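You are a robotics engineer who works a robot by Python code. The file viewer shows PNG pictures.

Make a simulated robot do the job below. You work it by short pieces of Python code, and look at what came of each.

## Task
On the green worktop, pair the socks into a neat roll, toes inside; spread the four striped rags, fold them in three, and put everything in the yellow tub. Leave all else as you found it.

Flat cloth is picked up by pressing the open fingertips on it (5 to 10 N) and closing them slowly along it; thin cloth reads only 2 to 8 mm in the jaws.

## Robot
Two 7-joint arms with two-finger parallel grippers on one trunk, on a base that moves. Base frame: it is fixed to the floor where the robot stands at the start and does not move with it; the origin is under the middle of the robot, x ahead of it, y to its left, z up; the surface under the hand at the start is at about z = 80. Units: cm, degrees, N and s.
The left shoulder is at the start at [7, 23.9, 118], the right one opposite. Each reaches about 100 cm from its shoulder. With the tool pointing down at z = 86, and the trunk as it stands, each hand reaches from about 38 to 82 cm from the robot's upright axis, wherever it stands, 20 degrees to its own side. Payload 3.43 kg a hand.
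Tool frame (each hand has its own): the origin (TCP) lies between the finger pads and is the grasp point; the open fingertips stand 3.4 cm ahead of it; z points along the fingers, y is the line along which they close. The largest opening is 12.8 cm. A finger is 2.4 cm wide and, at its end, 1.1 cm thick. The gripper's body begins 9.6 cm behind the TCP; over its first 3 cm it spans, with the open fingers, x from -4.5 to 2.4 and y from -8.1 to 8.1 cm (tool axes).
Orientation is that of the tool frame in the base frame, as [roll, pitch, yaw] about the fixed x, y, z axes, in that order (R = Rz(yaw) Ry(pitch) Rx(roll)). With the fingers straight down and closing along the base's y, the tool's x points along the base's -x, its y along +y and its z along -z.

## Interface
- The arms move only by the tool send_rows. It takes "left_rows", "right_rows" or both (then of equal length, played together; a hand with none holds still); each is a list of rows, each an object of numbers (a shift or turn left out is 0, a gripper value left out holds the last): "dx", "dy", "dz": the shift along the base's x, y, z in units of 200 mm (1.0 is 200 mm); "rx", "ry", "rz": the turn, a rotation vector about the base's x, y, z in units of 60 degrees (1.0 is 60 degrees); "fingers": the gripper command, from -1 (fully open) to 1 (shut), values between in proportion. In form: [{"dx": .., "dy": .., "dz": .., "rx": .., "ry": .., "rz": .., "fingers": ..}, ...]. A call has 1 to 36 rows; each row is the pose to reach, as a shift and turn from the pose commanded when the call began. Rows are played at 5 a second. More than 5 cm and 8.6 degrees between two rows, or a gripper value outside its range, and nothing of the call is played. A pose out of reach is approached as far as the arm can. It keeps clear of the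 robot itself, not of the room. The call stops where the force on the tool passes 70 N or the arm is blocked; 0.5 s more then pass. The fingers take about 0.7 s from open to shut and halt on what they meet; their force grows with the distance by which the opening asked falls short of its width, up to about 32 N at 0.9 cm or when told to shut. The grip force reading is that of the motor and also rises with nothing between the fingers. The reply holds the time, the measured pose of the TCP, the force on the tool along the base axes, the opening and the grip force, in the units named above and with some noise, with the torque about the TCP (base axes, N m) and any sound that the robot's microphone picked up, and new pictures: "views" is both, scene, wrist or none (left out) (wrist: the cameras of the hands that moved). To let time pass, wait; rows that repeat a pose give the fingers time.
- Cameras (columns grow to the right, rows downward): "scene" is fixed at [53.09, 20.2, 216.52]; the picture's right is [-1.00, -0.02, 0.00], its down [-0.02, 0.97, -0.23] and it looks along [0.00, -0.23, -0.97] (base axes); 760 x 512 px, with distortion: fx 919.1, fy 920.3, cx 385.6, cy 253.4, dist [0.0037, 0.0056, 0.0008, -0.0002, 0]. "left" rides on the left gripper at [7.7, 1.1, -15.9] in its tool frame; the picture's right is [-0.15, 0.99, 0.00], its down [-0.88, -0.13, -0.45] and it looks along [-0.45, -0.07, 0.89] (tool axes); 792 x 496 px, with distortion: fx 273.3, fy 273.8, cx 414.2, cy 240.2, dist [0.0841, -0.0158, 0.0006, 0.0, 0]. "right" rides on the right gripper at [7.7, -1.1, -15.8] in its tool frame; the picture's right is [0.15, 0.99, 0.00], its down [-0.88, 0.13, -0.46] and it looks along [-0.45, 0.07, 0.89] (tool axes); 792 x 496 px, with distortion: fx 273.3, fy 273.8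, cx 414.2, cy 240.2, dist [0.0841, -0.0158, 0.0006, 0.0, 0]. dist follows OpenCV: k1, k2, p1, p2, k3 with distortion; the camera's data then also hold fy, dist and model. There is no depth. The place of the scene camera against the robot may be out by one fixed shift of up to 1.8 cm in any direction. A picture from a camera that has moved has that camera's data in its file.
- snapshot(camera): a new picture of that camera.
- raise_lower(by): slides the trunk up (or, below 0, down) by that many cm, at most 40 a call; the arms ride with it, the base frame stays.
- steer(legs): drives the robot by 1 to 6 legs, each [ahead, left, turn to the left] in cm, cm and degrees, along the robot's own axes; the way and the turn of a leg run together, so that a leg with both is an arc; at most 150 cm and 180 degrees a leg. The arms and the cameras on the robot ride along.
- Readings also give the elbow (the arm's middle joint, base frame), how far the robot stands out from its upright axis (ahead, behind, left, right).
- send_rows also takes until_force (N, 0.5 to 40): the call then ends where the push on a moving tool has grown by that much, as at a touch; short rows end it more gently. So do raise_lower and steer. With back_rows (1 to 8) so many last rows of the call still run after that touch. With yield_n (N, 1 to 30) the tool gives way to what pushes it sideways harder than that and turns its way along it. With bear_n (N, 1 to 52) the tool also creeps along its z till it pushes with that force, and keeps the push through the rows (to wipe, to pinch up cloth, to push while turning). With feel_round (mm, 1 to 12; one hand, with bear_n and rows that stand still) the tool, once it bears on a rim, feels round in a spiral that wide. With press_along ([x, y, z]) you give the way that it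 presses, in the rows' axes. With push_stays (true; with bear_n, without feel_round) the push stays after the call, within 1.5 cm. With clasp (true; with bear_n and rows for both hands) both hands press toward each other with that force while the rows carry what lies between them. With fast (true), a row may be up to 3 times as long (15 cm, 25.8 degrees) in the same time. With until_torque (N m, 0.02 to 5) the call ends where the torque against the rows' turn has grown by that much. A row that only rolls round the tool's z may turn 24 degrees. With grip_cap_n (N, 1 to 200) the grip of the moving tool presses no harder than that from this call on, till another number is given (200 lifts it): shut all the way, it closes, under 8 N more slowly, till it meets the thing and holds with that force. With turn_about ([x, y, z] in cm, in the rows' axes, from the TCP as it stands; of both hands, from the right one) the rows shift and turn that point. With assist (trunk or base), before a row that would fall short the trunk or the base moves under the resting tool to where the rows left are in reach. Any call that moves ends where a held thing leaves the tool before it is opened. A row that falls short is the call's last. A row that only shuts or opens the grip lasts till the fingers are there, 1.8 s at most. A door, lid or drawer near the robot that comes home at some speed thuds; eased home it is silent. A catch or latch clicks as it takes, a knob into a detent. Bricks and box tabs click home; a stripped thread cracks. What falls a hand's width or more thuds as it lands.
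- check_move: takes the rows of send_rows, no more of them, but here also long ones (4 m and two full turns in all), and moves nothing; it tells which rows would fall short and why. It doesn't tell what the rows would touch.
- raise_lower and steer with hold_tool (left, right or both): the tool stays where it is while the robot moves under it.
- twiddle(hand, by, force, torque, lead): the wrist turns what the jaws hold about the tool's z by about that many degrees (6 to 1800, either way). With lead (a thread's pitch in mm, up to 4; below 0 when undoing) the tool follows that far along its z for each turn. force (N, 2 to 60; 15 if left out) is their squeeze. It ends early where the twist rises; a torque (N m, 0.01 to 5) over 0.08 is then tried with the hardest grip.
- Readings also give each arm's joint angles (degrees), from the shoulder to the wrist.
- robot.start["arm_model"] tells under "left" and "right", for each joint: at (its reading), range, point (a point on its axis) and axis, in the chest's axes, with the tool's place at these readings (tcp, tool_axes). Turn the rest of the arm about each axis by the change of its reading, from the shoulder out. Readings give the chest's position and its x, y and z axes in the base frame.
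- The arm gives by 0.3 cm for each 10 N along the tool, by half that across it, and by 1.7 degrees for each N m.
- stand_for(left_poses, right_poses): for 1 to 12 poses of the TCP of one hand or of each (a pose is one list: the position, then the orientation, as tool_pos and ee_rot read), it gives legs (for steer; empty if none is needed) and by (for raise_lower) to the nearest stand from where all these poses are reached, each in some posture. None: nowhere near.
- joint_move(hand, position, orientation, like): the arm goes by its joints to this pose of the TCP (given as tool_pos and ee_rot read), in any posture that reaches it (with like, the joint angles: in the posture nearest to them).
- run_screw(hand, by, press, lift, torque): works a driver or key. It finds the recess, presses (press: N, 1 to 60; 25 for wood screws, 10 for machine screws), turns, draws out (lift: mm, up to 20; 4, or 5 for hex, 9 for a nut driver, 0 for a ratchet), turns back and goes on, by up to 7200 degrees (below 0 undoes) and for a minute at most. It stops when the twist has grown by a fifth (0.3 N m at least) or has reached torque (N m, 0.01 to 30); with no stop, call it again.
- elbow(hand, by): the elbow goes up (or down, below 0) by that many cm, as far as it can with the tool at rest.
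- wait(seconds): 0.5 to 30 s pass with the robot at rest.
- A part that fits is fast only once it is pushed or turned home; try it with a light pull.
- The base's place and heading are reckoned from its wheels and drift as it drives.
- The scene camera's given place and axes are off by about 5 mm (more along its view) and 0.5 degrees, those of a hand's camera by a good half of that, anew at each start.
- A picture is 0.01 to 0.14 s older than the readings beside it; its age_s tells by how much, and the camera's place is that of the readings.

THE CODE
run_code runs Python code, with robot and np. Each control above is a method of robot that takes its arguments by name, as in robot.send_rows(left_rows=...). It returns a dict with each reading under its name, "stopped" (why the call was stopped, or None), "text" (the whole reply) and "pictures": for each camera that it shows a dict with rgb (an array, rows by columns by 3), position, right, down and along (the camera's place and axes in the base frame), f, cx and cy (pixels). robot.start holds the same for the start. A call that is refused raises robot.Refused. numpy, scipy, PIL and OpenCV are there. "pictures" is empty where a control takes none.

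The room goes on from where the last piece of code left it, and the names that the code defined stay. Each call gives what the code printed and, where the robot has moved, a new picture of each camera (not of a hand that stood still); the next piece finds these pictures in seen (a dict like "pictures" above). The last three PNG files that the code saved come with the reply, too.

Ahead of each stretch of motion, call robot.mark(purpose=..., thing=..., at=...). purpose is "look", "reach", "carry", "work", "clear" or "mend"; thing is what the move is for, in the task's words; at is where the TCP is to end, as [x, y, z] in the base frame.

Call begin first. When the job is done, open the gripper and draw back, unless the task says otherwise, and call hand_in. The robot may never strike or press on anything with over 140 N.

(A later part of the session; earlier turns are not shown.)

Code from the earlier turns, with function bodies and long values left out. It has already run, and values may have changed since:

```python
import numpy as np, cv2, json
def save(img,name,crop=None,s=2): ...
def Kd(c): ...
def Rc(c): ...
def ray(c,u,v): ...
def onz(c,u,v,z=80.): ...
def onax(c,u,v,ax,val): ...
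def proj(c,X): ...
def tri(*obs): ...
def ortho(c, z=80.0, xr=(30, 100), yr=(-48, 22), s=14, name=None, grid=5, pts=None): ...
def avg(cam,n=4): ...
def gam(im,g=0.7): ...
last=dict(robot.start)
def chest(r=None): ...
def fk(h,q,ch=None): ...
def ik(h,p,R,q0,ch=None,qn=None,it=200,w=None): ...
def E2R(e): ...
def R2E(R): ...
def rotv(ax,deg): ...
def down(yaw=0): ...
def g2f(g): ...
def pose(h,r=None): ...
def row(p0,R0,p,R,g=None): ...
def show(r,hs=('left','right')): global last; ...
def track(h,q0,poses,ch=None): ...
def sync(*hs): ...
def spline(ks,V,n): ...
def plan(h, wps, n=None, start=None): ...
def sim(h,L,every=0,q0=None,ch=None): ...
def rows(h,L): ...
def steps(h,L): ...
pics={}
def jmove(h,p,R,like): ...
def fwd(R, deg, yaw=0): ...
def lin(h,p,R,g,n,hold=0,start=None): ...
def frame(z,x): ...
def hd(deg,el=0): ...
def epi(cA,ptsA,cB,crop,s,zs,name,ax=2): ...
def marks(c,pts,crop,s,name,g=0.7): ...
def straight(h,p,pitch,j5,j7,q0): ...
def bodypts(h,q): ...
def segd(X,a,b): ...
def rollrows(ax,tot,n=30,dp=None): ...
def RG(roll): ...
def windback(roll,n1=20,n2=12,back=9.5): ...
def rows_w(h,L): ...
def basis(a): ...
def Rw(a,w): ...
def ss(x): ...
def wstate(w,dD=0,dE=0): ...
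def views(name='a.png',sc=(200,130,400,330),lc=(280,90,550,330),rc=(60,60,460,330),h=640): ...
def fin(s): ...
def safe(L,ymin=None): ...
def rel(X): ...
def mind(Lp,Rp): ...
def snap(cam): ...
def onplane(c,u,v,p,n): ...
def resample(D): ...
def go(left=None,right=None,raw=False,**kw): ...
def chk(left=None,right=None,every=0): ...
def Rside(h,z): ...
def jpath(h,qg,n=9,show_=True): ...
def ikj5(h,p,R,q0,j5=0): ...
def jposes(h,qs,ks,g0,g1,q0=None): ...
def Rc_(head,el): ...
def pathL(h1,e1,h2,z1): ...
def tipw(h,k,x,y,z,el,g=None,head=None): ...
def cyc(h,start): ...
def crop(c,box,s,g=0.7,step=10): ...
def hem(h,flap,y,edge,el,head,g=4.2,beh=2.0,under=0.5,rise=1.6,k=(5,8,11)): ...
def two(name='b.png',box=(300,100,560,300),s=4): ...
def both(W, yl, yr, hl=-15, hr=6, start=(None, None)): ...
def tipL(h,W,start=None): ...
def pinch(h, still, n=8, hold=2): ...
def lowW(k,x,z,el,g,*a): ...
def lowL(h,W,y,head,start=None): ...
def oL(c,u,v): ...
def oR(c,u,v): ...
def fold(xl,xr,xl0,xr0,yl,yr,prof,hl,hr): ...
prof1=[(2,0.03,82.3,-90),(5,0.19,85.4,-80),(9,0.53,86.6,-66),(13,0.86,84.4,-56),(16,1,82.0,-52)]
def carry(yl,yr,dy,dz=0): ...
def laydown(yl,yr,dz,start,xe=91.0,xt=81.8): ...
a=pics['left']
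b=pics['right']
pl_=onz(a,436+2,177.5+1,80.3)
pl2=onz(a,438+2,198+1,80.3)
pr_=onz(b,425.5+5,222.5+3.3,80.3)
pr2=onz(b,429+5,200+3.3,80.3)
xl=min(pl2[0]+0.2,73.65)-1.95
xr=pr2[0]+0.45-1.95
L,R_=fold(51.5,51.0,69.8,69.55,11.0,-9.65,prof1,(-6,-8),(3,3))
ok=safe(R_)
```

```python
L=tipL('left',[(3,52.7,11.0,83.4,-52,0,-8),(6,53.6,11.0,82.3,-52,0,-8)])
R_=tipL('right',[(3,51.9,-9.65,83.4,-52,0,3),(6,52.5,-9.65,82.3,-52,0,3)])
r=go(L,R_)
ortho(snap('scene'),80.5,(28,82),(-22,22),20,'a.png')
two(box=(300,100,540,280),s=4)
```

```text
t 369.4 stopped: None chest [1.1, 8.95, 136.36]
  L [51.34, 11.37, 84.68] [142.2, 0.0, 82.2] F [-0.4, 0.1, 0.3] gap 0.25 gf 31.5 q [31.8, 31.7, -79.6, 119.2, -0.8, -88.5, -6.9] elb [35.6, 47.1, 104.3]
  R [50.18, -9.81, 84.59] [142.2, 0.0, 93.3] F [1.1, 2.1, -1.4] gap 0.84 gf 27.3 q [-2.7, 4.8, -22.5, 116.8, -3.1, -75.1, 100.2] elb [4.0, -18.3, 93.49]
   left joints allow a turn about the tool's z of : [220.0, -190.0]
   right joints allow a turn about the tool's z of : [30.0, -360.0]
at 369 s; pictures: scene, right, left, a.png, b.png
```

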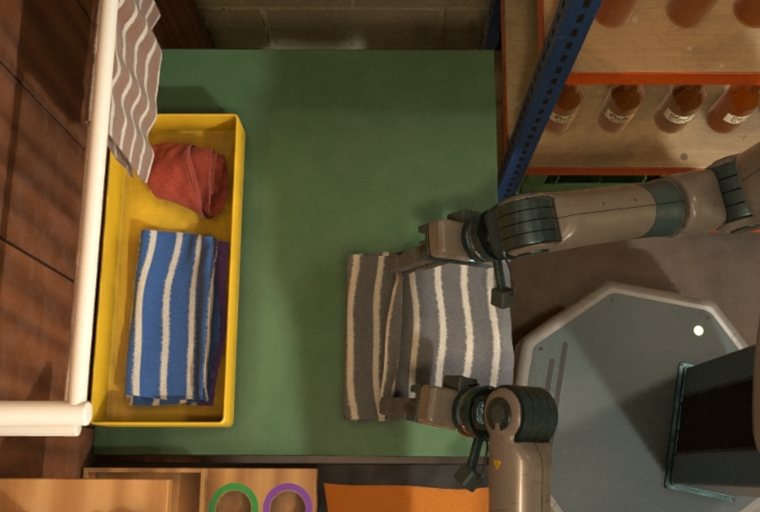

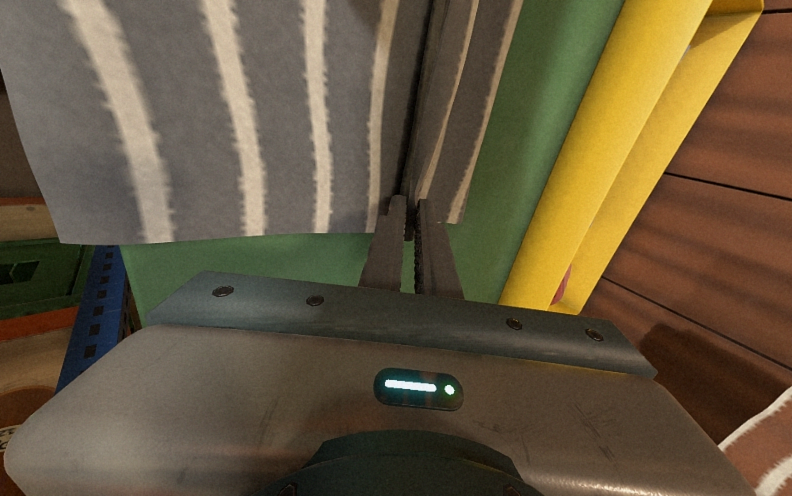

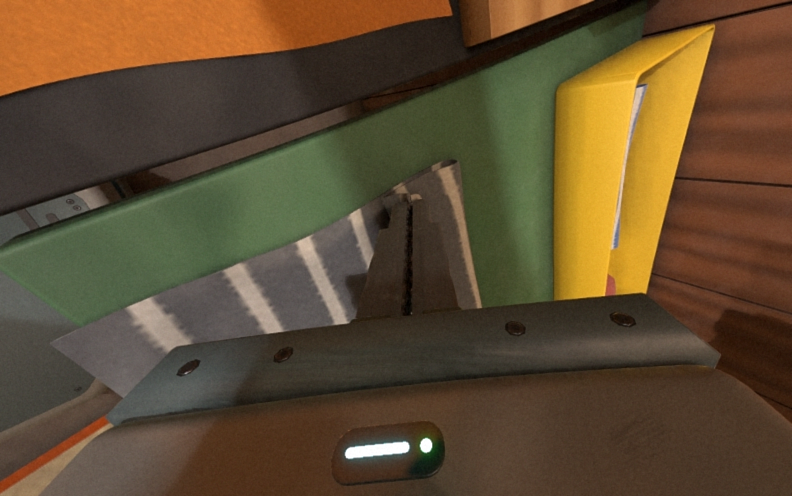

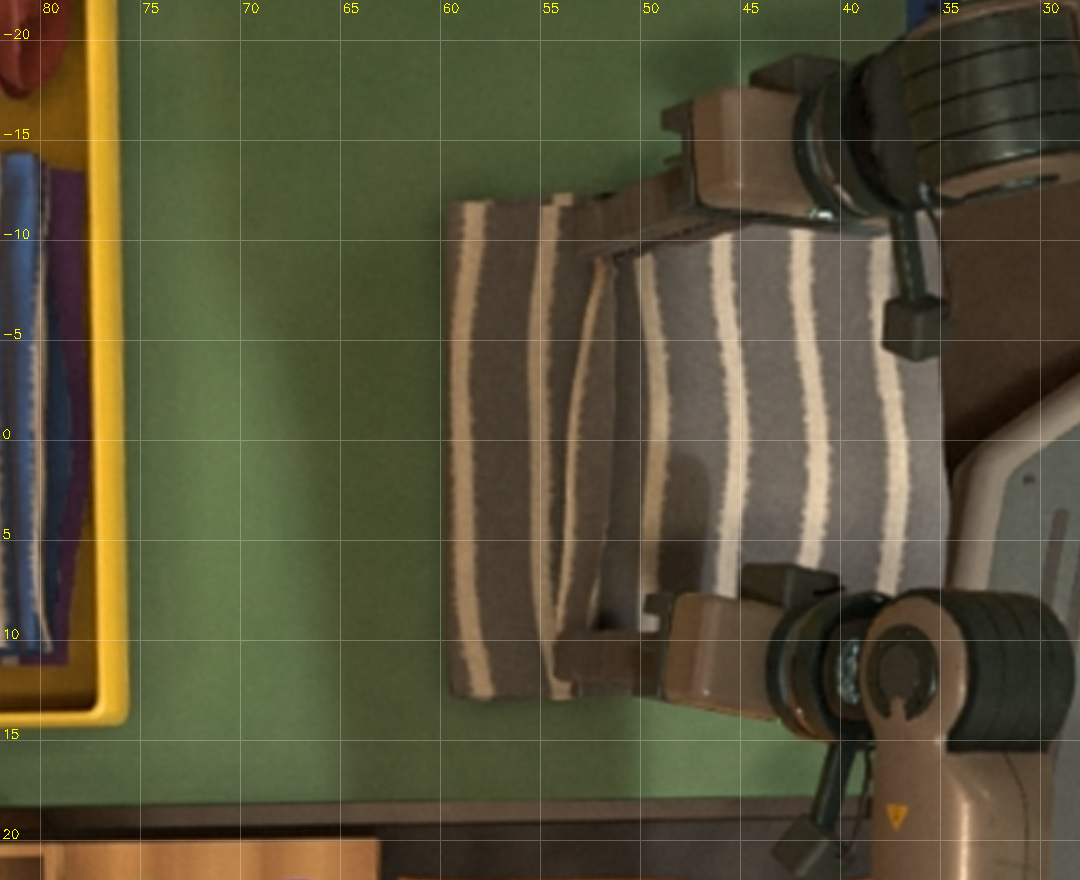

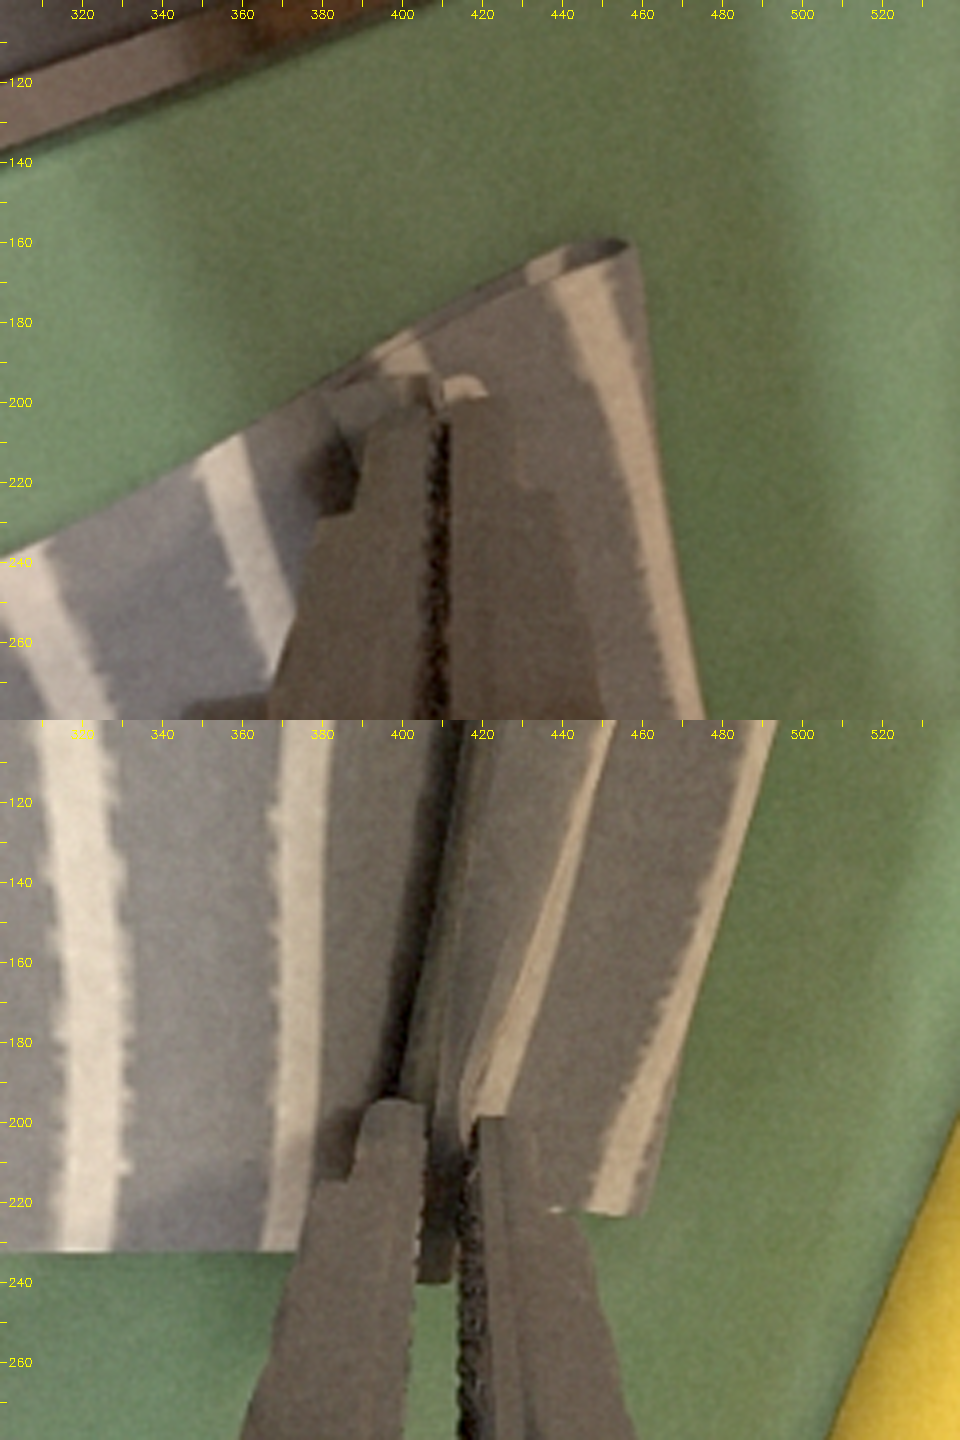

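```python
robot.mark(purpose='mend',thing='grey striped rag',at=[51.5,11.3,85])
def refold(h,y,hd_,xl):
    return tipL(h,[(3,54.5,y,85.6,-55,0,hd_),(6,58.6,y,88.0,-62,0,hd_),(9,62.5,y,87.0,-68,0,hd_),(12,59.8,y,86.6,-64,0,hd_),(15,xl+2.0,y,84.8,-56,0,hd_),(18,xl,y,82.2,-52,0,hd_)])
L=refold('left',11.0,-8,53.6); R_=refold('right',-9.65,3,52.2)
chk(L,R_); ok=safe(R_)
if ok>3:
    r=go(L,R_)
    ortho(snap('scene'),80.5,(28,82),(-22,22),20,'a.png')
    two(box=(300,100,540,280),s=4)
```

```text
steps left 18 (np.float64(1.99), np.float64(3.06))
 sim left err 0.01 margins [ 98.  53.  68.  22. 132.  22. 151.] q end [ 32.1  31.6 -79.3 118.5  -0.3 -87.7  -7.4] elb end [ 35.6  47.1 104.5] elb y 44.8 47.1 zmin 104.5
 steps right 18 (np.float64(2.48), np.float64(3.06))
 sim right err 0.01 margins [ 64.  20. 125.  27. 161.  17.  72.] q end [ -2.4   4.3 -22.4 116.4  -3.4 -75.3 100.2] elb end [  4.2 -18.   93.5] elb y -18.0 -16.2 zmin 93.5
 check: every row is in reach
 shelf clearance 11.0 elbow end [  4.2 -18.   93.5]
t 373.7 stopped: None chest [1.1, 8.95, 136.33]
  L [51.36, 11.34, 84.55] [142.5, 0.1, 82.0] F [-0.5, -0.1, 0.5] gap 0.25 gf 32.4 q [31.8, 31.8, -79.6, 119.1, -0.5, -88.1, -7.1] elb [35.6, 47.2, 104.3]
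  R [49.89, -9.81, 84.47] [142.4, -0.1, 93.3] F [1.3, 2.3, -0.9] gap 0.84 gf 26.5 q [-2.8, 5.1, -22.8, 117.0, -3.1, -75.3, 100.7] elb [3.9, -18.5, 93.5]
   left joints allow a turn about the tool's z of : [220.0, -190.0]
   right joints allow a turn about the tool's z of : [30.0, -360.0]
at 374 s; pictures: scene, a.png, b.png
```

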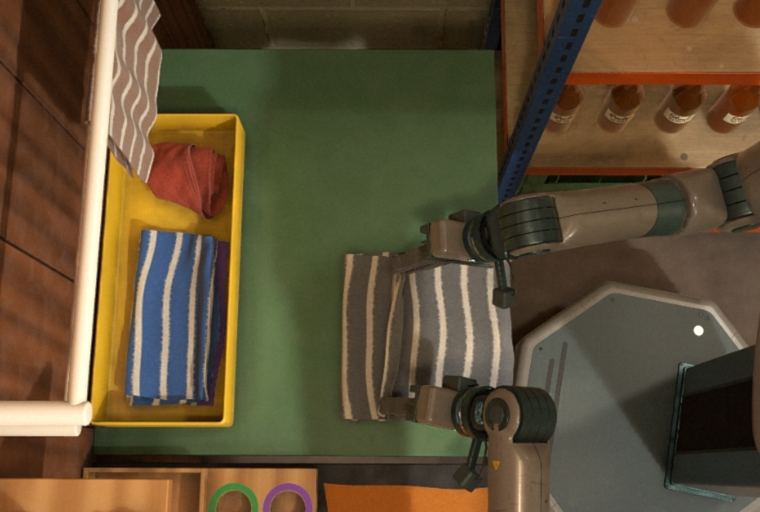

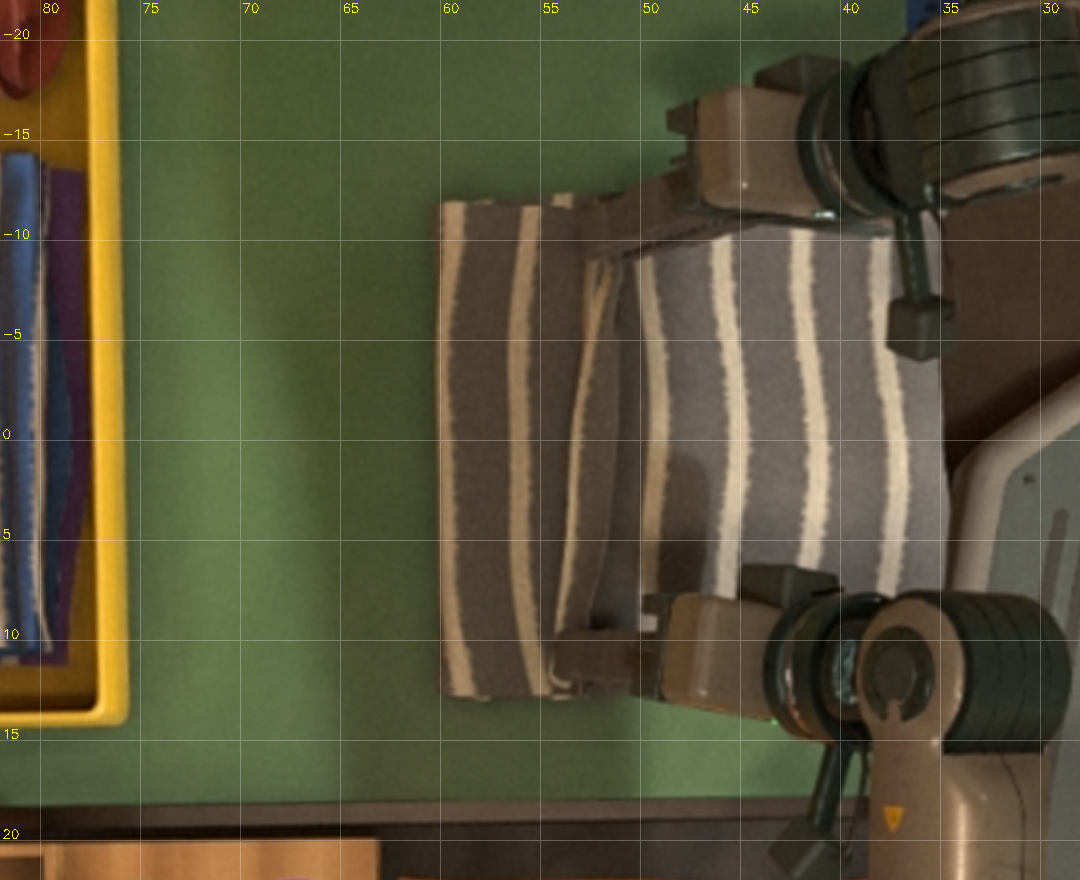

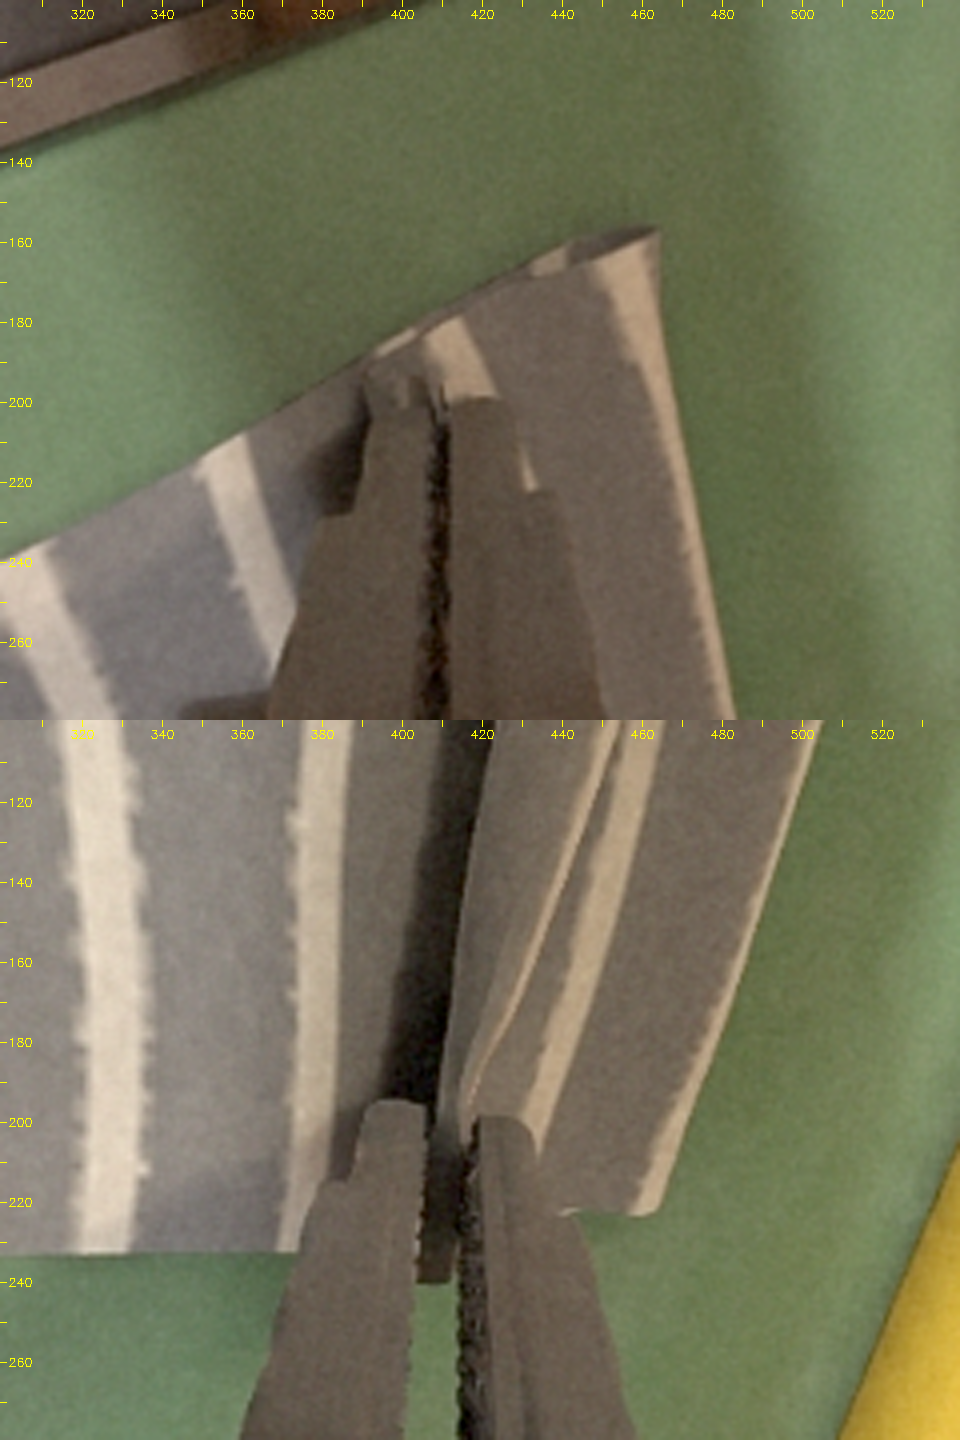

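```python
robot.mark(purpose='clear',thing='grey striped rag',at=[46.8,11.3,88.6])
L=lowL('left',[(2,53.4,82.0,-52,3.0),(6,47.6,81.9,-52,2.2),(8,47.2,84.5,-55,3.0)],11.0,-8)
R_=lowL('right',[(2,52.0,82.0,-52,3.0),(6,47.4,81.9,-52,2.2),(8,47.2,84.5,-55,3.0)],-9.65,3)
chk(L,R_)
r=go(L,R_)
ortho(snap('scene'),80.5,(28,82),(-22,22),20,'a.png')
two(box=(300,100,540,280),s=4)
```

```text
steps left 8 (np.float64(2.11), np.float64(1.59))
 sim left err 0 margins [ 95.  54.  65.  16. 159.  17. 164.] q end [ 31.   30.9 -79.3 127.9   1.5 -97.9  -7.3] elb end [ 35.   46.7 103.8] elb y 46.7 47.1 zmin 103.0
 steps right 8 (np.float64(1.69), np.float64(1.59))
 sim right err 0.01 margins [ 59.  27. 124.  19. 160.  29.  71.] q end [ -3.6   4.9 -23.  125.1  -3.3 -85.6 100.3] elb end [  3.2 -18.2  93.5] elb y -18.6 -18.2 zmin 93.5
 check: every row is in reach
t 376.1 stopped: None chest [1.06, 8.95, 136.34]
  L [46.34, 11.38, 87.86] [145.2, 0.2, 82.0] F [-0.7, 0.2, -0.1] gap 3.02 gf 0.0 q [30.1, 31.1, -79.1, 128.4, 0.7, -98.0, -7.4] elb [34.7, 46.9, 103.5]
  R [46.22, -9.84, 87.71] [145.3, -0.2, 93.3] F [0.3, 1.3, -1.9] gap 3.0 gf 0.1 q [-4.5, 5.2, -22.9, 125.7, -2.9, -85.2, 100.2] elb [2.7, -18.4, 93.5]
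   left joints allow a turn about the tool's z of : [230.0, -190.0]
   right joints allow a turn about the tool's z of : [30.0, -360.0]
at 376 s; pictures: scene, right, left, a.png, b.png
```

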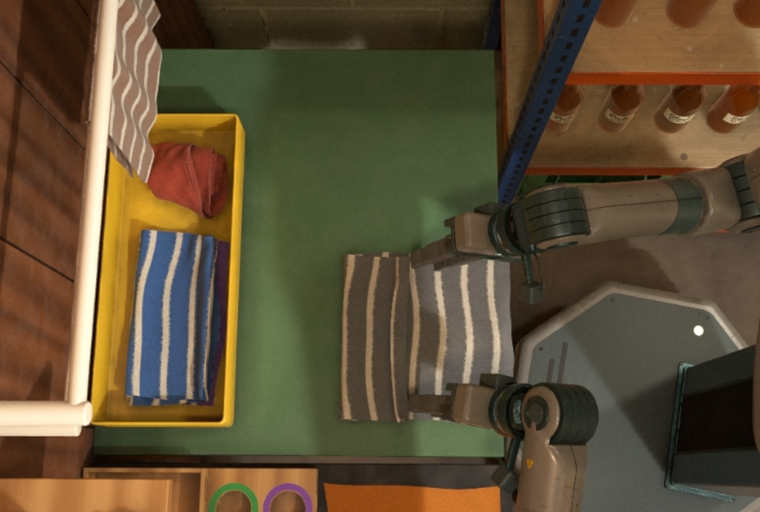

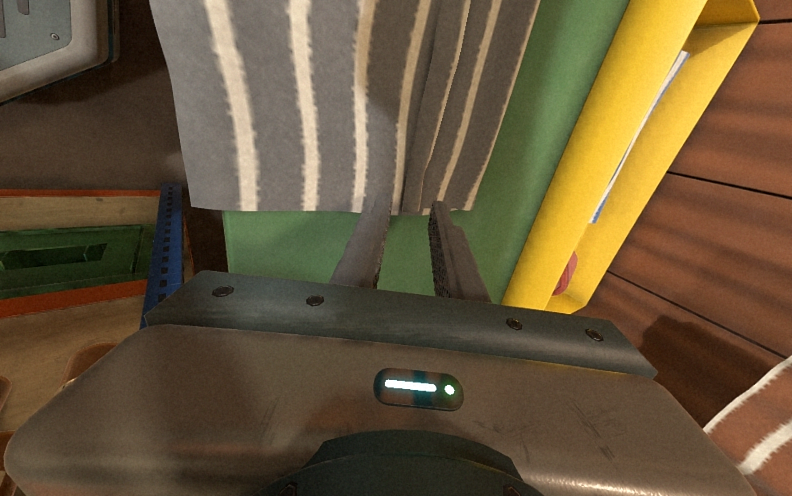

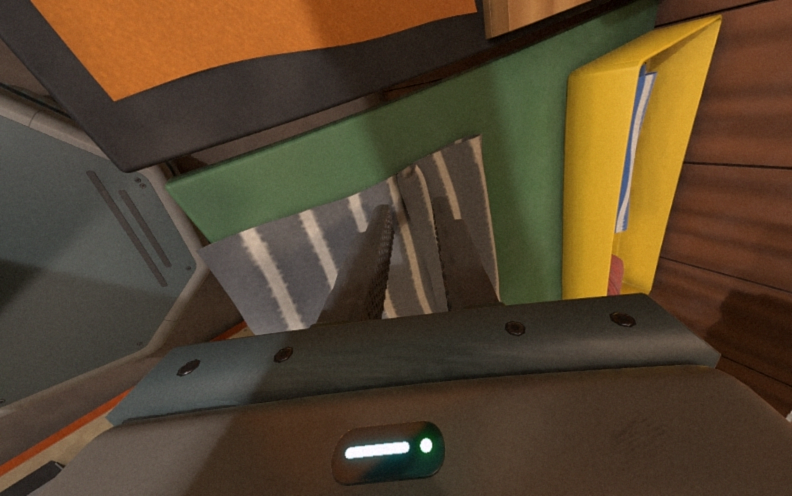

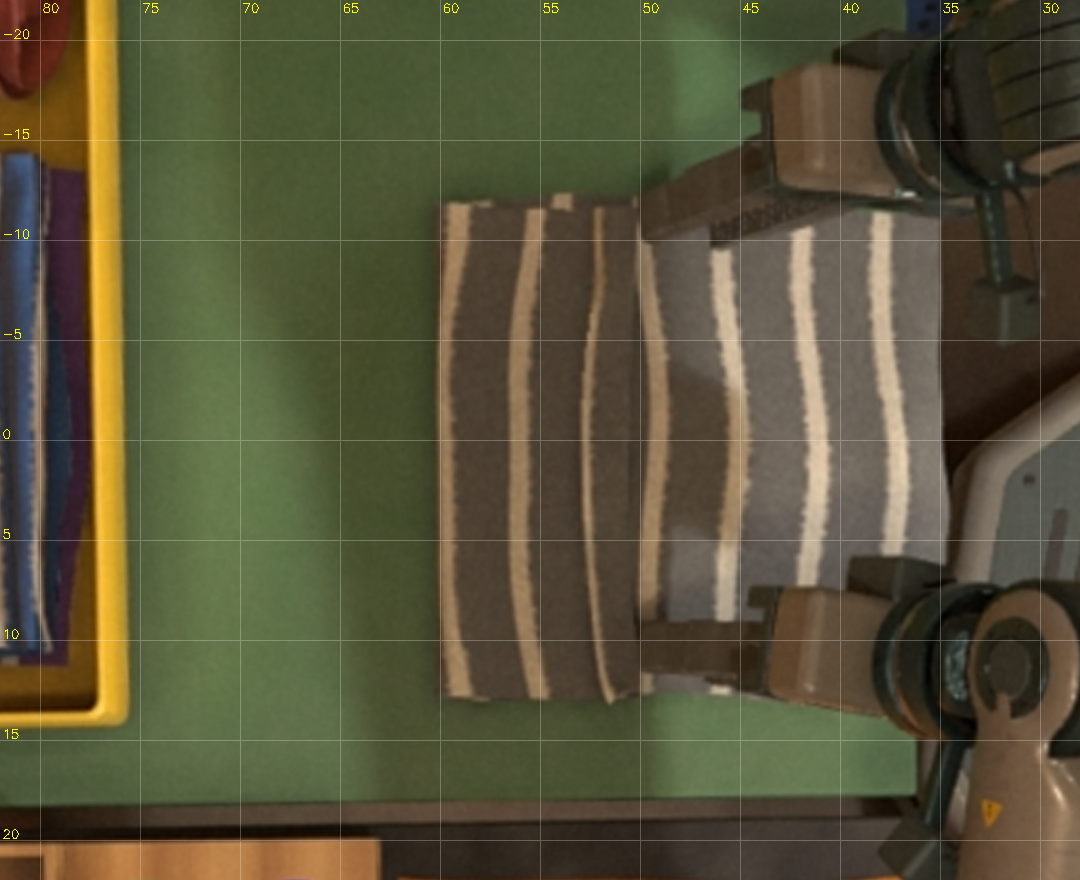

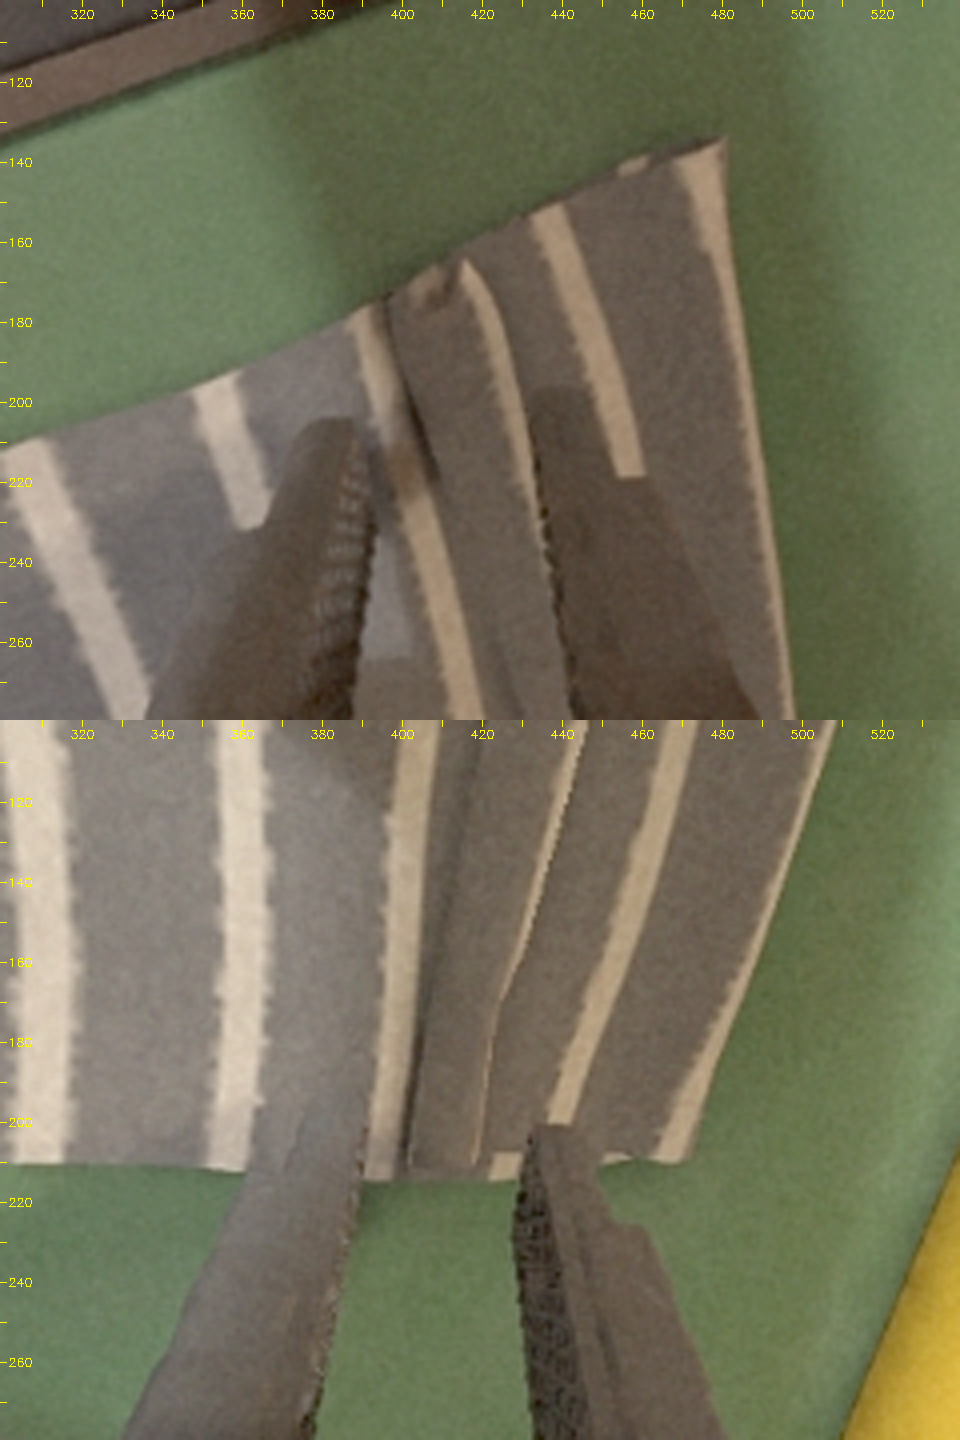

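```python
a=pics['left']; b=pics['right']; cS=snap('scene')
def sp(x,y,z=80.5): return proj(cS,np.array([[x,y,z]]))[0]
print('hem R',tri(oR(b,418.5,211),(cS,*sp(52.2,-11.6))),'stripe R',tri(oR(b,433,210),(cS,*sp(55.2,-11.6))))
print('hem L',tri(oL(a,415,164),(cS,*sp(51.5,13.1))),'stripe L',tri(oL(a,436,151),(cS,*sp(55.1,12.9))),'bottom stripe L',tri(oL(a,354,193.5),(cS,*sp(46,12.7))))
# hem between: intersect right-camera rays with the scene's sheet through the hem
for (u,v),xs in(((424,170),None),((432,145),None),((445,102),None)):
    print([ (z,onz(b,u+5,v+3.3,z).round(1).tolist()) for z in(80.7,81.2,81.7)])
print([(z,onz(b,449+5,165+3.3,z).round(1).tolist()) for z in(80.3,80.7,81.2)])
```

```text
hem R (array([ 52.22, -11.41,  81.13]), [0.05, 0.05]) stripe R (array([ 55.19, -11.8 ,  79.95]), [0.07, 0.07])
hem L (array([51.59, 13.32, 81.9 ]), [0.17, 0.17]) stripe L (array([55.15, 13.03, 80.38]), [0.15, 0.15]) bottom stripe L (array([46.1 , 12.82, 80.32]), [0.17, 0.17])
[(80.7, [52.2, -7.5, 80.7]), (81.2, [51.8, -7.4, 81.2]), (81.7, [51.3, -7.3, 81.7])]
[(80.7, [52.5, -5.3, 80.7]), (81.2, [52.0, -5.3, 81.2]), (81.7, [51.6, -5.2, 81.7])]
[(80.7, [52.9, -1.9, 80.7]), (81.2, [52.4, -1.9, 81.2]), (81.7, [52.0, -1.9, 81.7])]
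[(80.3, [55.5, -7.0, 80.3]), (80.7, [55.1, -6.9, 80.7]), (81.2, [54.6, -6.8, 81.2])]
at 376 s; pictures: none, as the robot has not moved
```

```python
robot.mark(purpose='mend',thing='grey striped rag',at=[46,11,84.5])
def brush(h,y,hd_,x0):
    return tipL(h,[(4,x0-0.4,y,84.3,-70,0.6,hd_),(7,x0,y,81.25,-74,0,hd_),(15,47.2,y,81.3,-68,0,hd_),(18,47.0,y,84.6,-66,2,hd_)])
L=brush('left',10.8,-5,55.2); R_=brush('right',-9.5,3,55.2)
chk(L,R_); ok=safe(R_)
if ok>3:
    r=go(L,R_)
    ortho(snap('scene'),80.5,(28,82),(-22,22),20,'a.png')
    two(box=(300,100,540,280),s=4)
```

```text
steps left 18 (np.float64(2.31), np.float64(4.72))
 sim left err 0.01 margins [ 97.  51.  70.  18. 134.  13. 155.] q end [  32.    28.8  -74.1  125.8   15.4 -101.7   -7.1] elb end [ 35.9  45.1 103.8] elb y 44.1 46.5 zmin 103.4
 steps right 18 (np.float64(2.31), np.float64(4.63))
 sim right err 0.01 margins [ 66.  22. 124.  21. 162.  14.  72.] q end [  1.2   2.8 -22.6 123.   -1.  -99.5  99.7] elb end [  6.9 -17.3  93.6] elb y -17.8 -16.3 zmin 93.6
 check: every row is in reach
 shelf clearance 11.2 elbow end [  6.9 -17.3  93.6]
t 380.3 stopped: None chest [1.1, 8.94, 136.35]
  L [45.42, 11.02, 87.31] [156.3, -0.1, 85.1] F [-1.0, 0.4, 0.3] gap 2.03 gf 0.1 q [31.6, 28.8, -74.6, 126.3, 14.8, -102.1, -6.6] elb [35.9, 45.2, 103.6]
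  R [45.38, -9.63, 87.24] [156.3, 0.0, 93.1] F [0.3, 1.3, -0.9] gap 1.98 gf 0.0 q [0.4, 3.2, -22.8, 123.6, -1.0, -99.2, 99.8] elb [6.5, -17.6, 93.6]
   left joints allow a turn about the tool's z of : [230.0, -180.0]
   right joints allow a turn about the tool's z of : [30.0, -360.0]
at 380 s; pictures: scene, right, left, a.png, b.png
```

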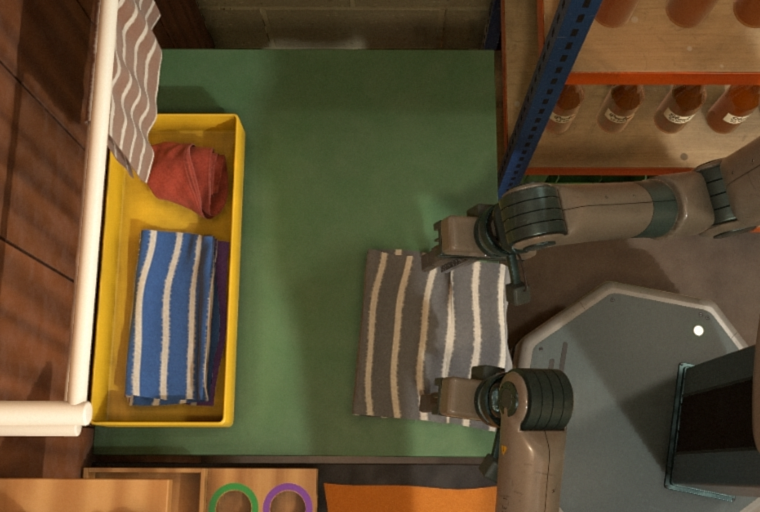

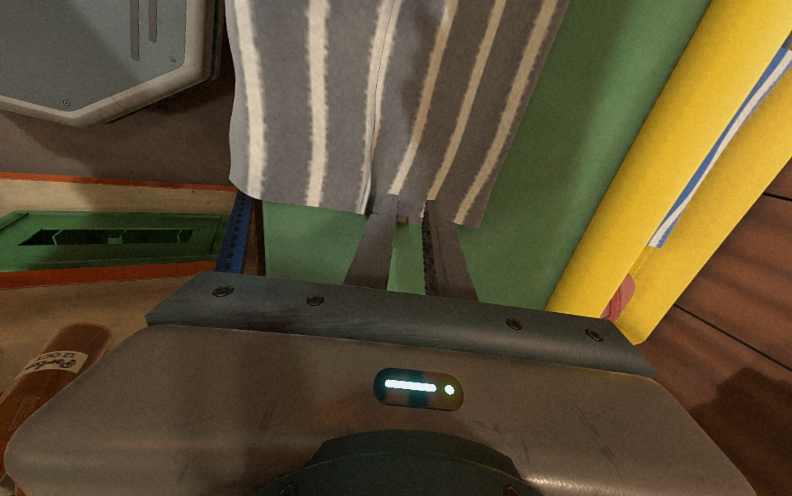

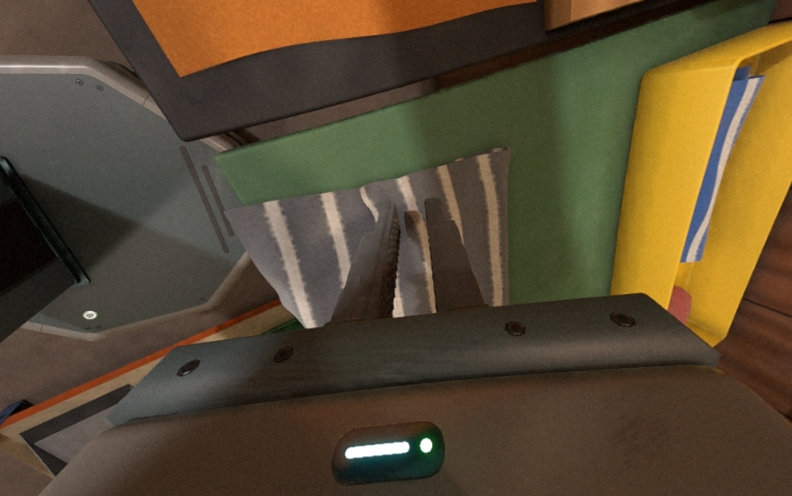

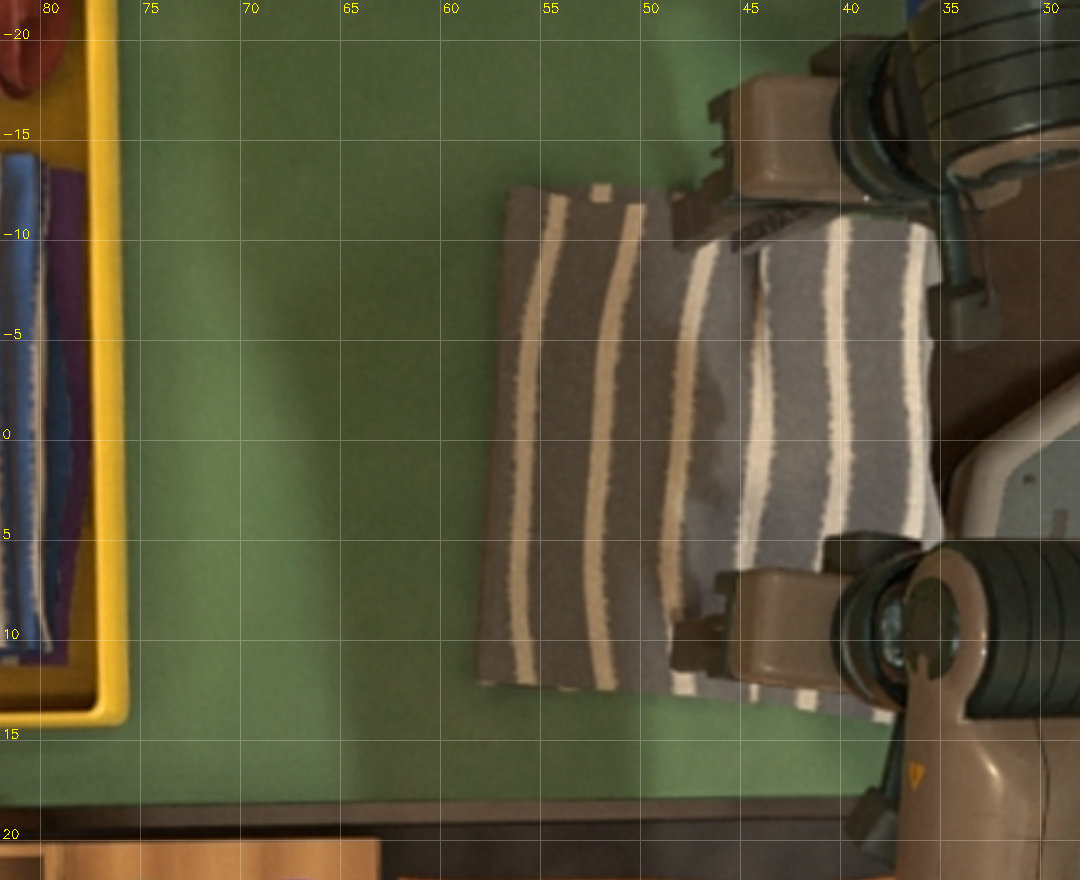

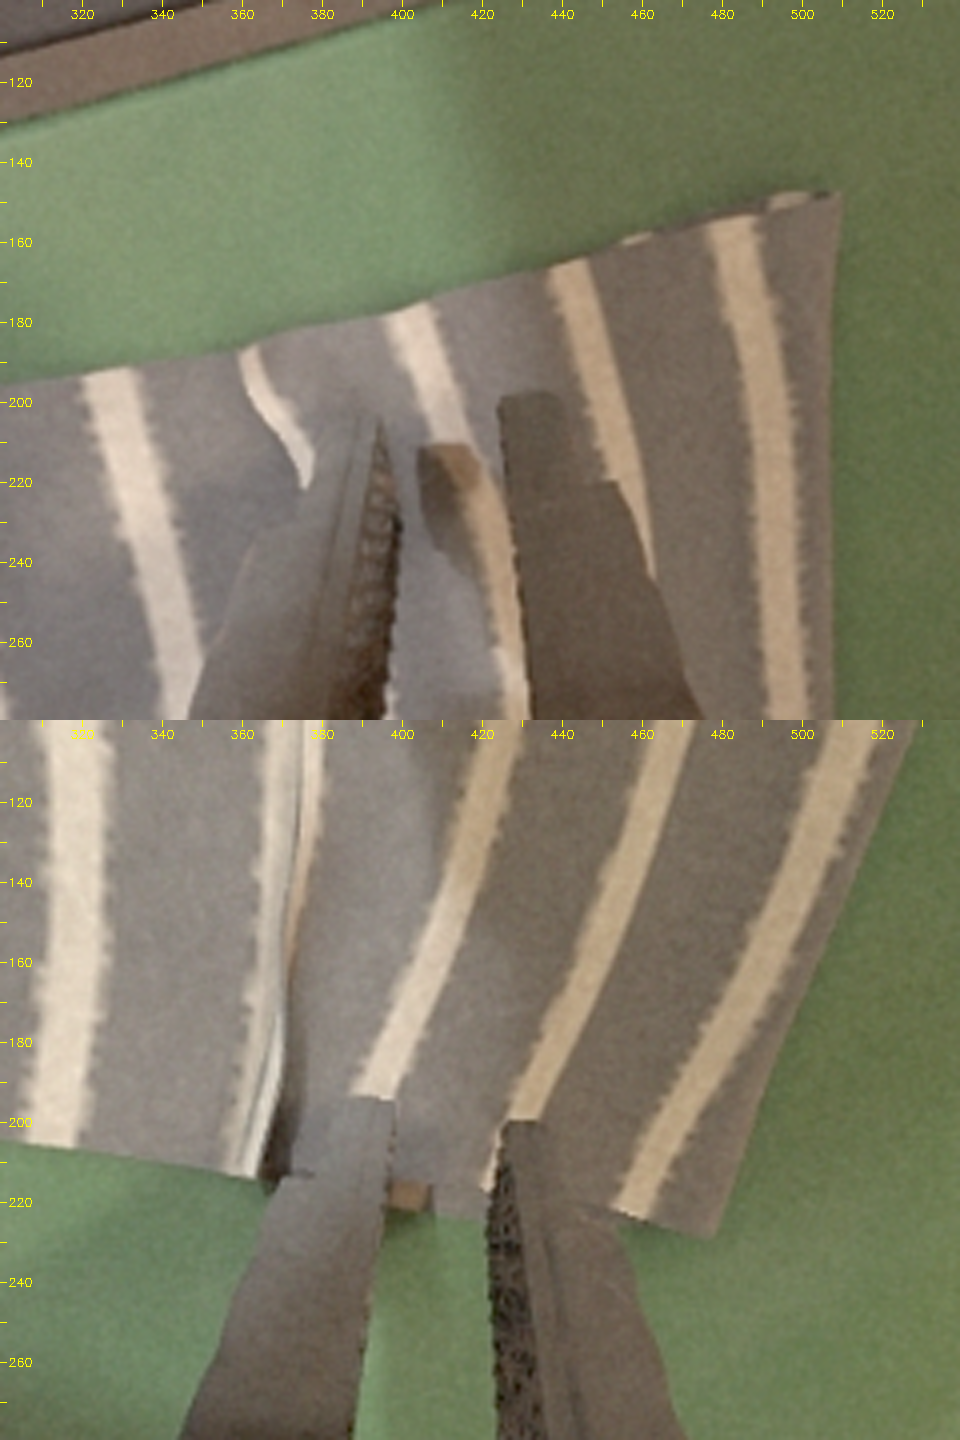

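```python
print(last['trunk travel left (down, up)'])
c0,C0=chest()
for dz in(0,3,6,9):
    ch=(c0+[0,0,dz],C0); out=[]
    for h,x,y,hh in(('left',47.9,8.5,0),('right',47.0,-8,3)):
        _,p,R,_=tipw(h,0,x,y,80.3,-89.5,0,hh); q,e,el_=ik(h,p,R,last[h+'_joint angles'],ch); out.append((q.tolist(),e,el_.tolist()))
    print(dz,out)
```

```text
[-84.4, 9.6]
0 [([35.0, 23.0, -64.7, 106.2, 41.3, -99.7, -12.8], 0.0, [38.2, 40.8, 104.0]), ([13.0, -1.3, -23.1, 103.5, 4.3, -115.0, 101.6], 0.33, [16.1, -15.8, 95.4])]
3 [([33.8, 22.7, -66.2, 102.6, 39.6, -95.6, -14.0], 0.0, [37.5, 40.7, 106.4]), ([11.3, -2.4, -21.7, 99.9, 2.1, -110.8, 99.4], 0.0, [15.0, -14.9, 98.1])]
6 [([32.8, 22.3, -67.6, 98.6, 38.1, -91.6, -15.3], 0.0, [36.8, 40.5, 108.8]), ([10.4, -2.0, -21.9, 95.9, 2.0, -105.9, 99.3], 0.0, [14.3, -15.0, 100.9])]
9 [([31.8, 21.6, -68.9, 94.3, 36.9, -87.5, -16.6], 0.0, [36.2, 40.1, 111.3]), ([9.8, -1.9, -22.0, 91.5, 2.0, -101.0, 99.3], 0.0, [13.9, -15.1, 103.8])]
at 380 s; pictures: none, as the robot has not moved
```

```python
r=robot.raise_lower(by=2.5); show(r); sync()
L=tipL('left',[(5,47.7,9,83,-88,8.6,-3),(8,47.85,8.8,80.9,-89,8.6,-3)]); R_=tipL('right',[(5,46.8,-8.4,83,-88,8.6,-2),(8,46.9,-8.2,80.9,-89,8.6,-2)])
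chk(L,R_); ok=safe(R_)
if ok>3:
    r=go(L,R_); t0={h:np.array(r[h+'_ft_torque']) for h in('left','right')}; f0={h:np.array(r[h+'_force']) for h in('left','right')}
    r=go([L[-1]]*3,[R_[-1]]*3,bear_n=7)
    for h in('left','right'): print(h,t0[h],r[h+'_ft_torque'],np.array(r[h+'_force'])-f0[h])
    two(box=(280,100,560,280),s=4)
```

```text
t 381.3 stopped: None chest [1.11, 8.94, 138.81]
  L [45.44, 11.04, 89.85] [156.3, -0.1, 85.0] F [-0.9, 0.5, -0.1] gap 2.03 gf 0.1 q [32.1, 29.0, -75.1, 126.4, 15.2, -102.1, -6.2] elb [36.1, 45.2, 106.2]
  R [45.38, -9.66, 89.72] [156.4, 0.0, 93.1] F [0.0, 1.3, -1.6] gap 1.98 gf 0.1 q [0.4, 3.3, -22.8, 123.6, -0.9, -99.3, 99.9] elb [6.49, -17.6, 96.0]
 steps left 8 (np.float64(1.12), np.float64(5.95))
 sim left err 0.01 margins [ 99.  47.  74.  20. 123.  14. 156.] q end [ 34.8  23.7 -67.  104.7  40.4 -96.3 -15.6] elb end [ 38.   41.3 106.5] elb y 41.3 44.9 zmin 106.5
 steps right 8 (np.float64(0.91), np.float64(6.06))
 sim right err 0.07 margins [ 68.  20. 125.  23. 163.   0.  70.] q end [  10.8   -3.5  -20.2  101.9    0.3 -112.4  102.5] elb end [ 14.8 -14.1  97.5] elb y -17.0 -14.1 zmin 96.2
 check: every row is in reach
 shelf clearance 12.4 elbow end [ 14.8 -14.1  97.5]
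t 383.4 stopped: None chest [1.19, 8.93, 138.88]
  L [47.78, 8.77, 84.31] [178.9, 0.0, 87.2] F [-1.1, -0.1, 1.0] gap 8.63 gf 0.0 q [34.4, 23.7, -66.8, 105.8, 39.7, -97.0, -14.9] elb [37.9, 41.3, 106.3]
  R [46.86, -8.2, 84.35] [178.9, -0.2, 87.9] F [-0.1, -0.4, 0.1] gap 8.57 gf 0.1 q [10.4, -2.9, -20.8, 103.2, 1.0, -112.7, 103.3] elb [14.6, -14.5, 97.4]
   left joints allow a turn about the tool's z of : [200.0, -190.0]
   right joints allow a turn about the tool's z of : [20.0, -360.0]
t 384.4 stopped: None chest [1.19, 8.94, 138.88]
  L [47.77, 8.79, 83.92] [178.9, 0.0, 87.2] F [-0.3, 0.1, 0.6] gap 8.63 gf 0.0 q [34.2, 23.7, -66.9, 105.3, 39.4, -96.5, -15.1] elb [37.8, 41.3, 106.2]
  R [46.82, -8.17, 83.69] [178.9, -0.2, 87.9] F [0.3, -0.4, -0.3] gap 8.57 gf 0.0 q [10.1, -2.9, -20.8, 102.4, 0.9, -111.6, 103.2] elb [14.4, -14.5, 97.4]
   left_mean force : [-0.55, -0.17, 0.74]
   right_mean force : [0.12, -0.14, -0.43]
   left joints allow a turn about the tool's z of : [200.0, -190.0]
   right joints allow a turn about the tool's z of : [20.0, -360.0]
left [ 0.01 -0.23  0.01] [-0.02, -0.05, 0.02] [ 0.8  0.2 -0.4]
right [ 0.08 -0.03  0.  ] [0.08, 0.07, 0.0] [ 0.4  0.  -0.4]
at 384 s; pictures: scene, right, left, b.png
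```

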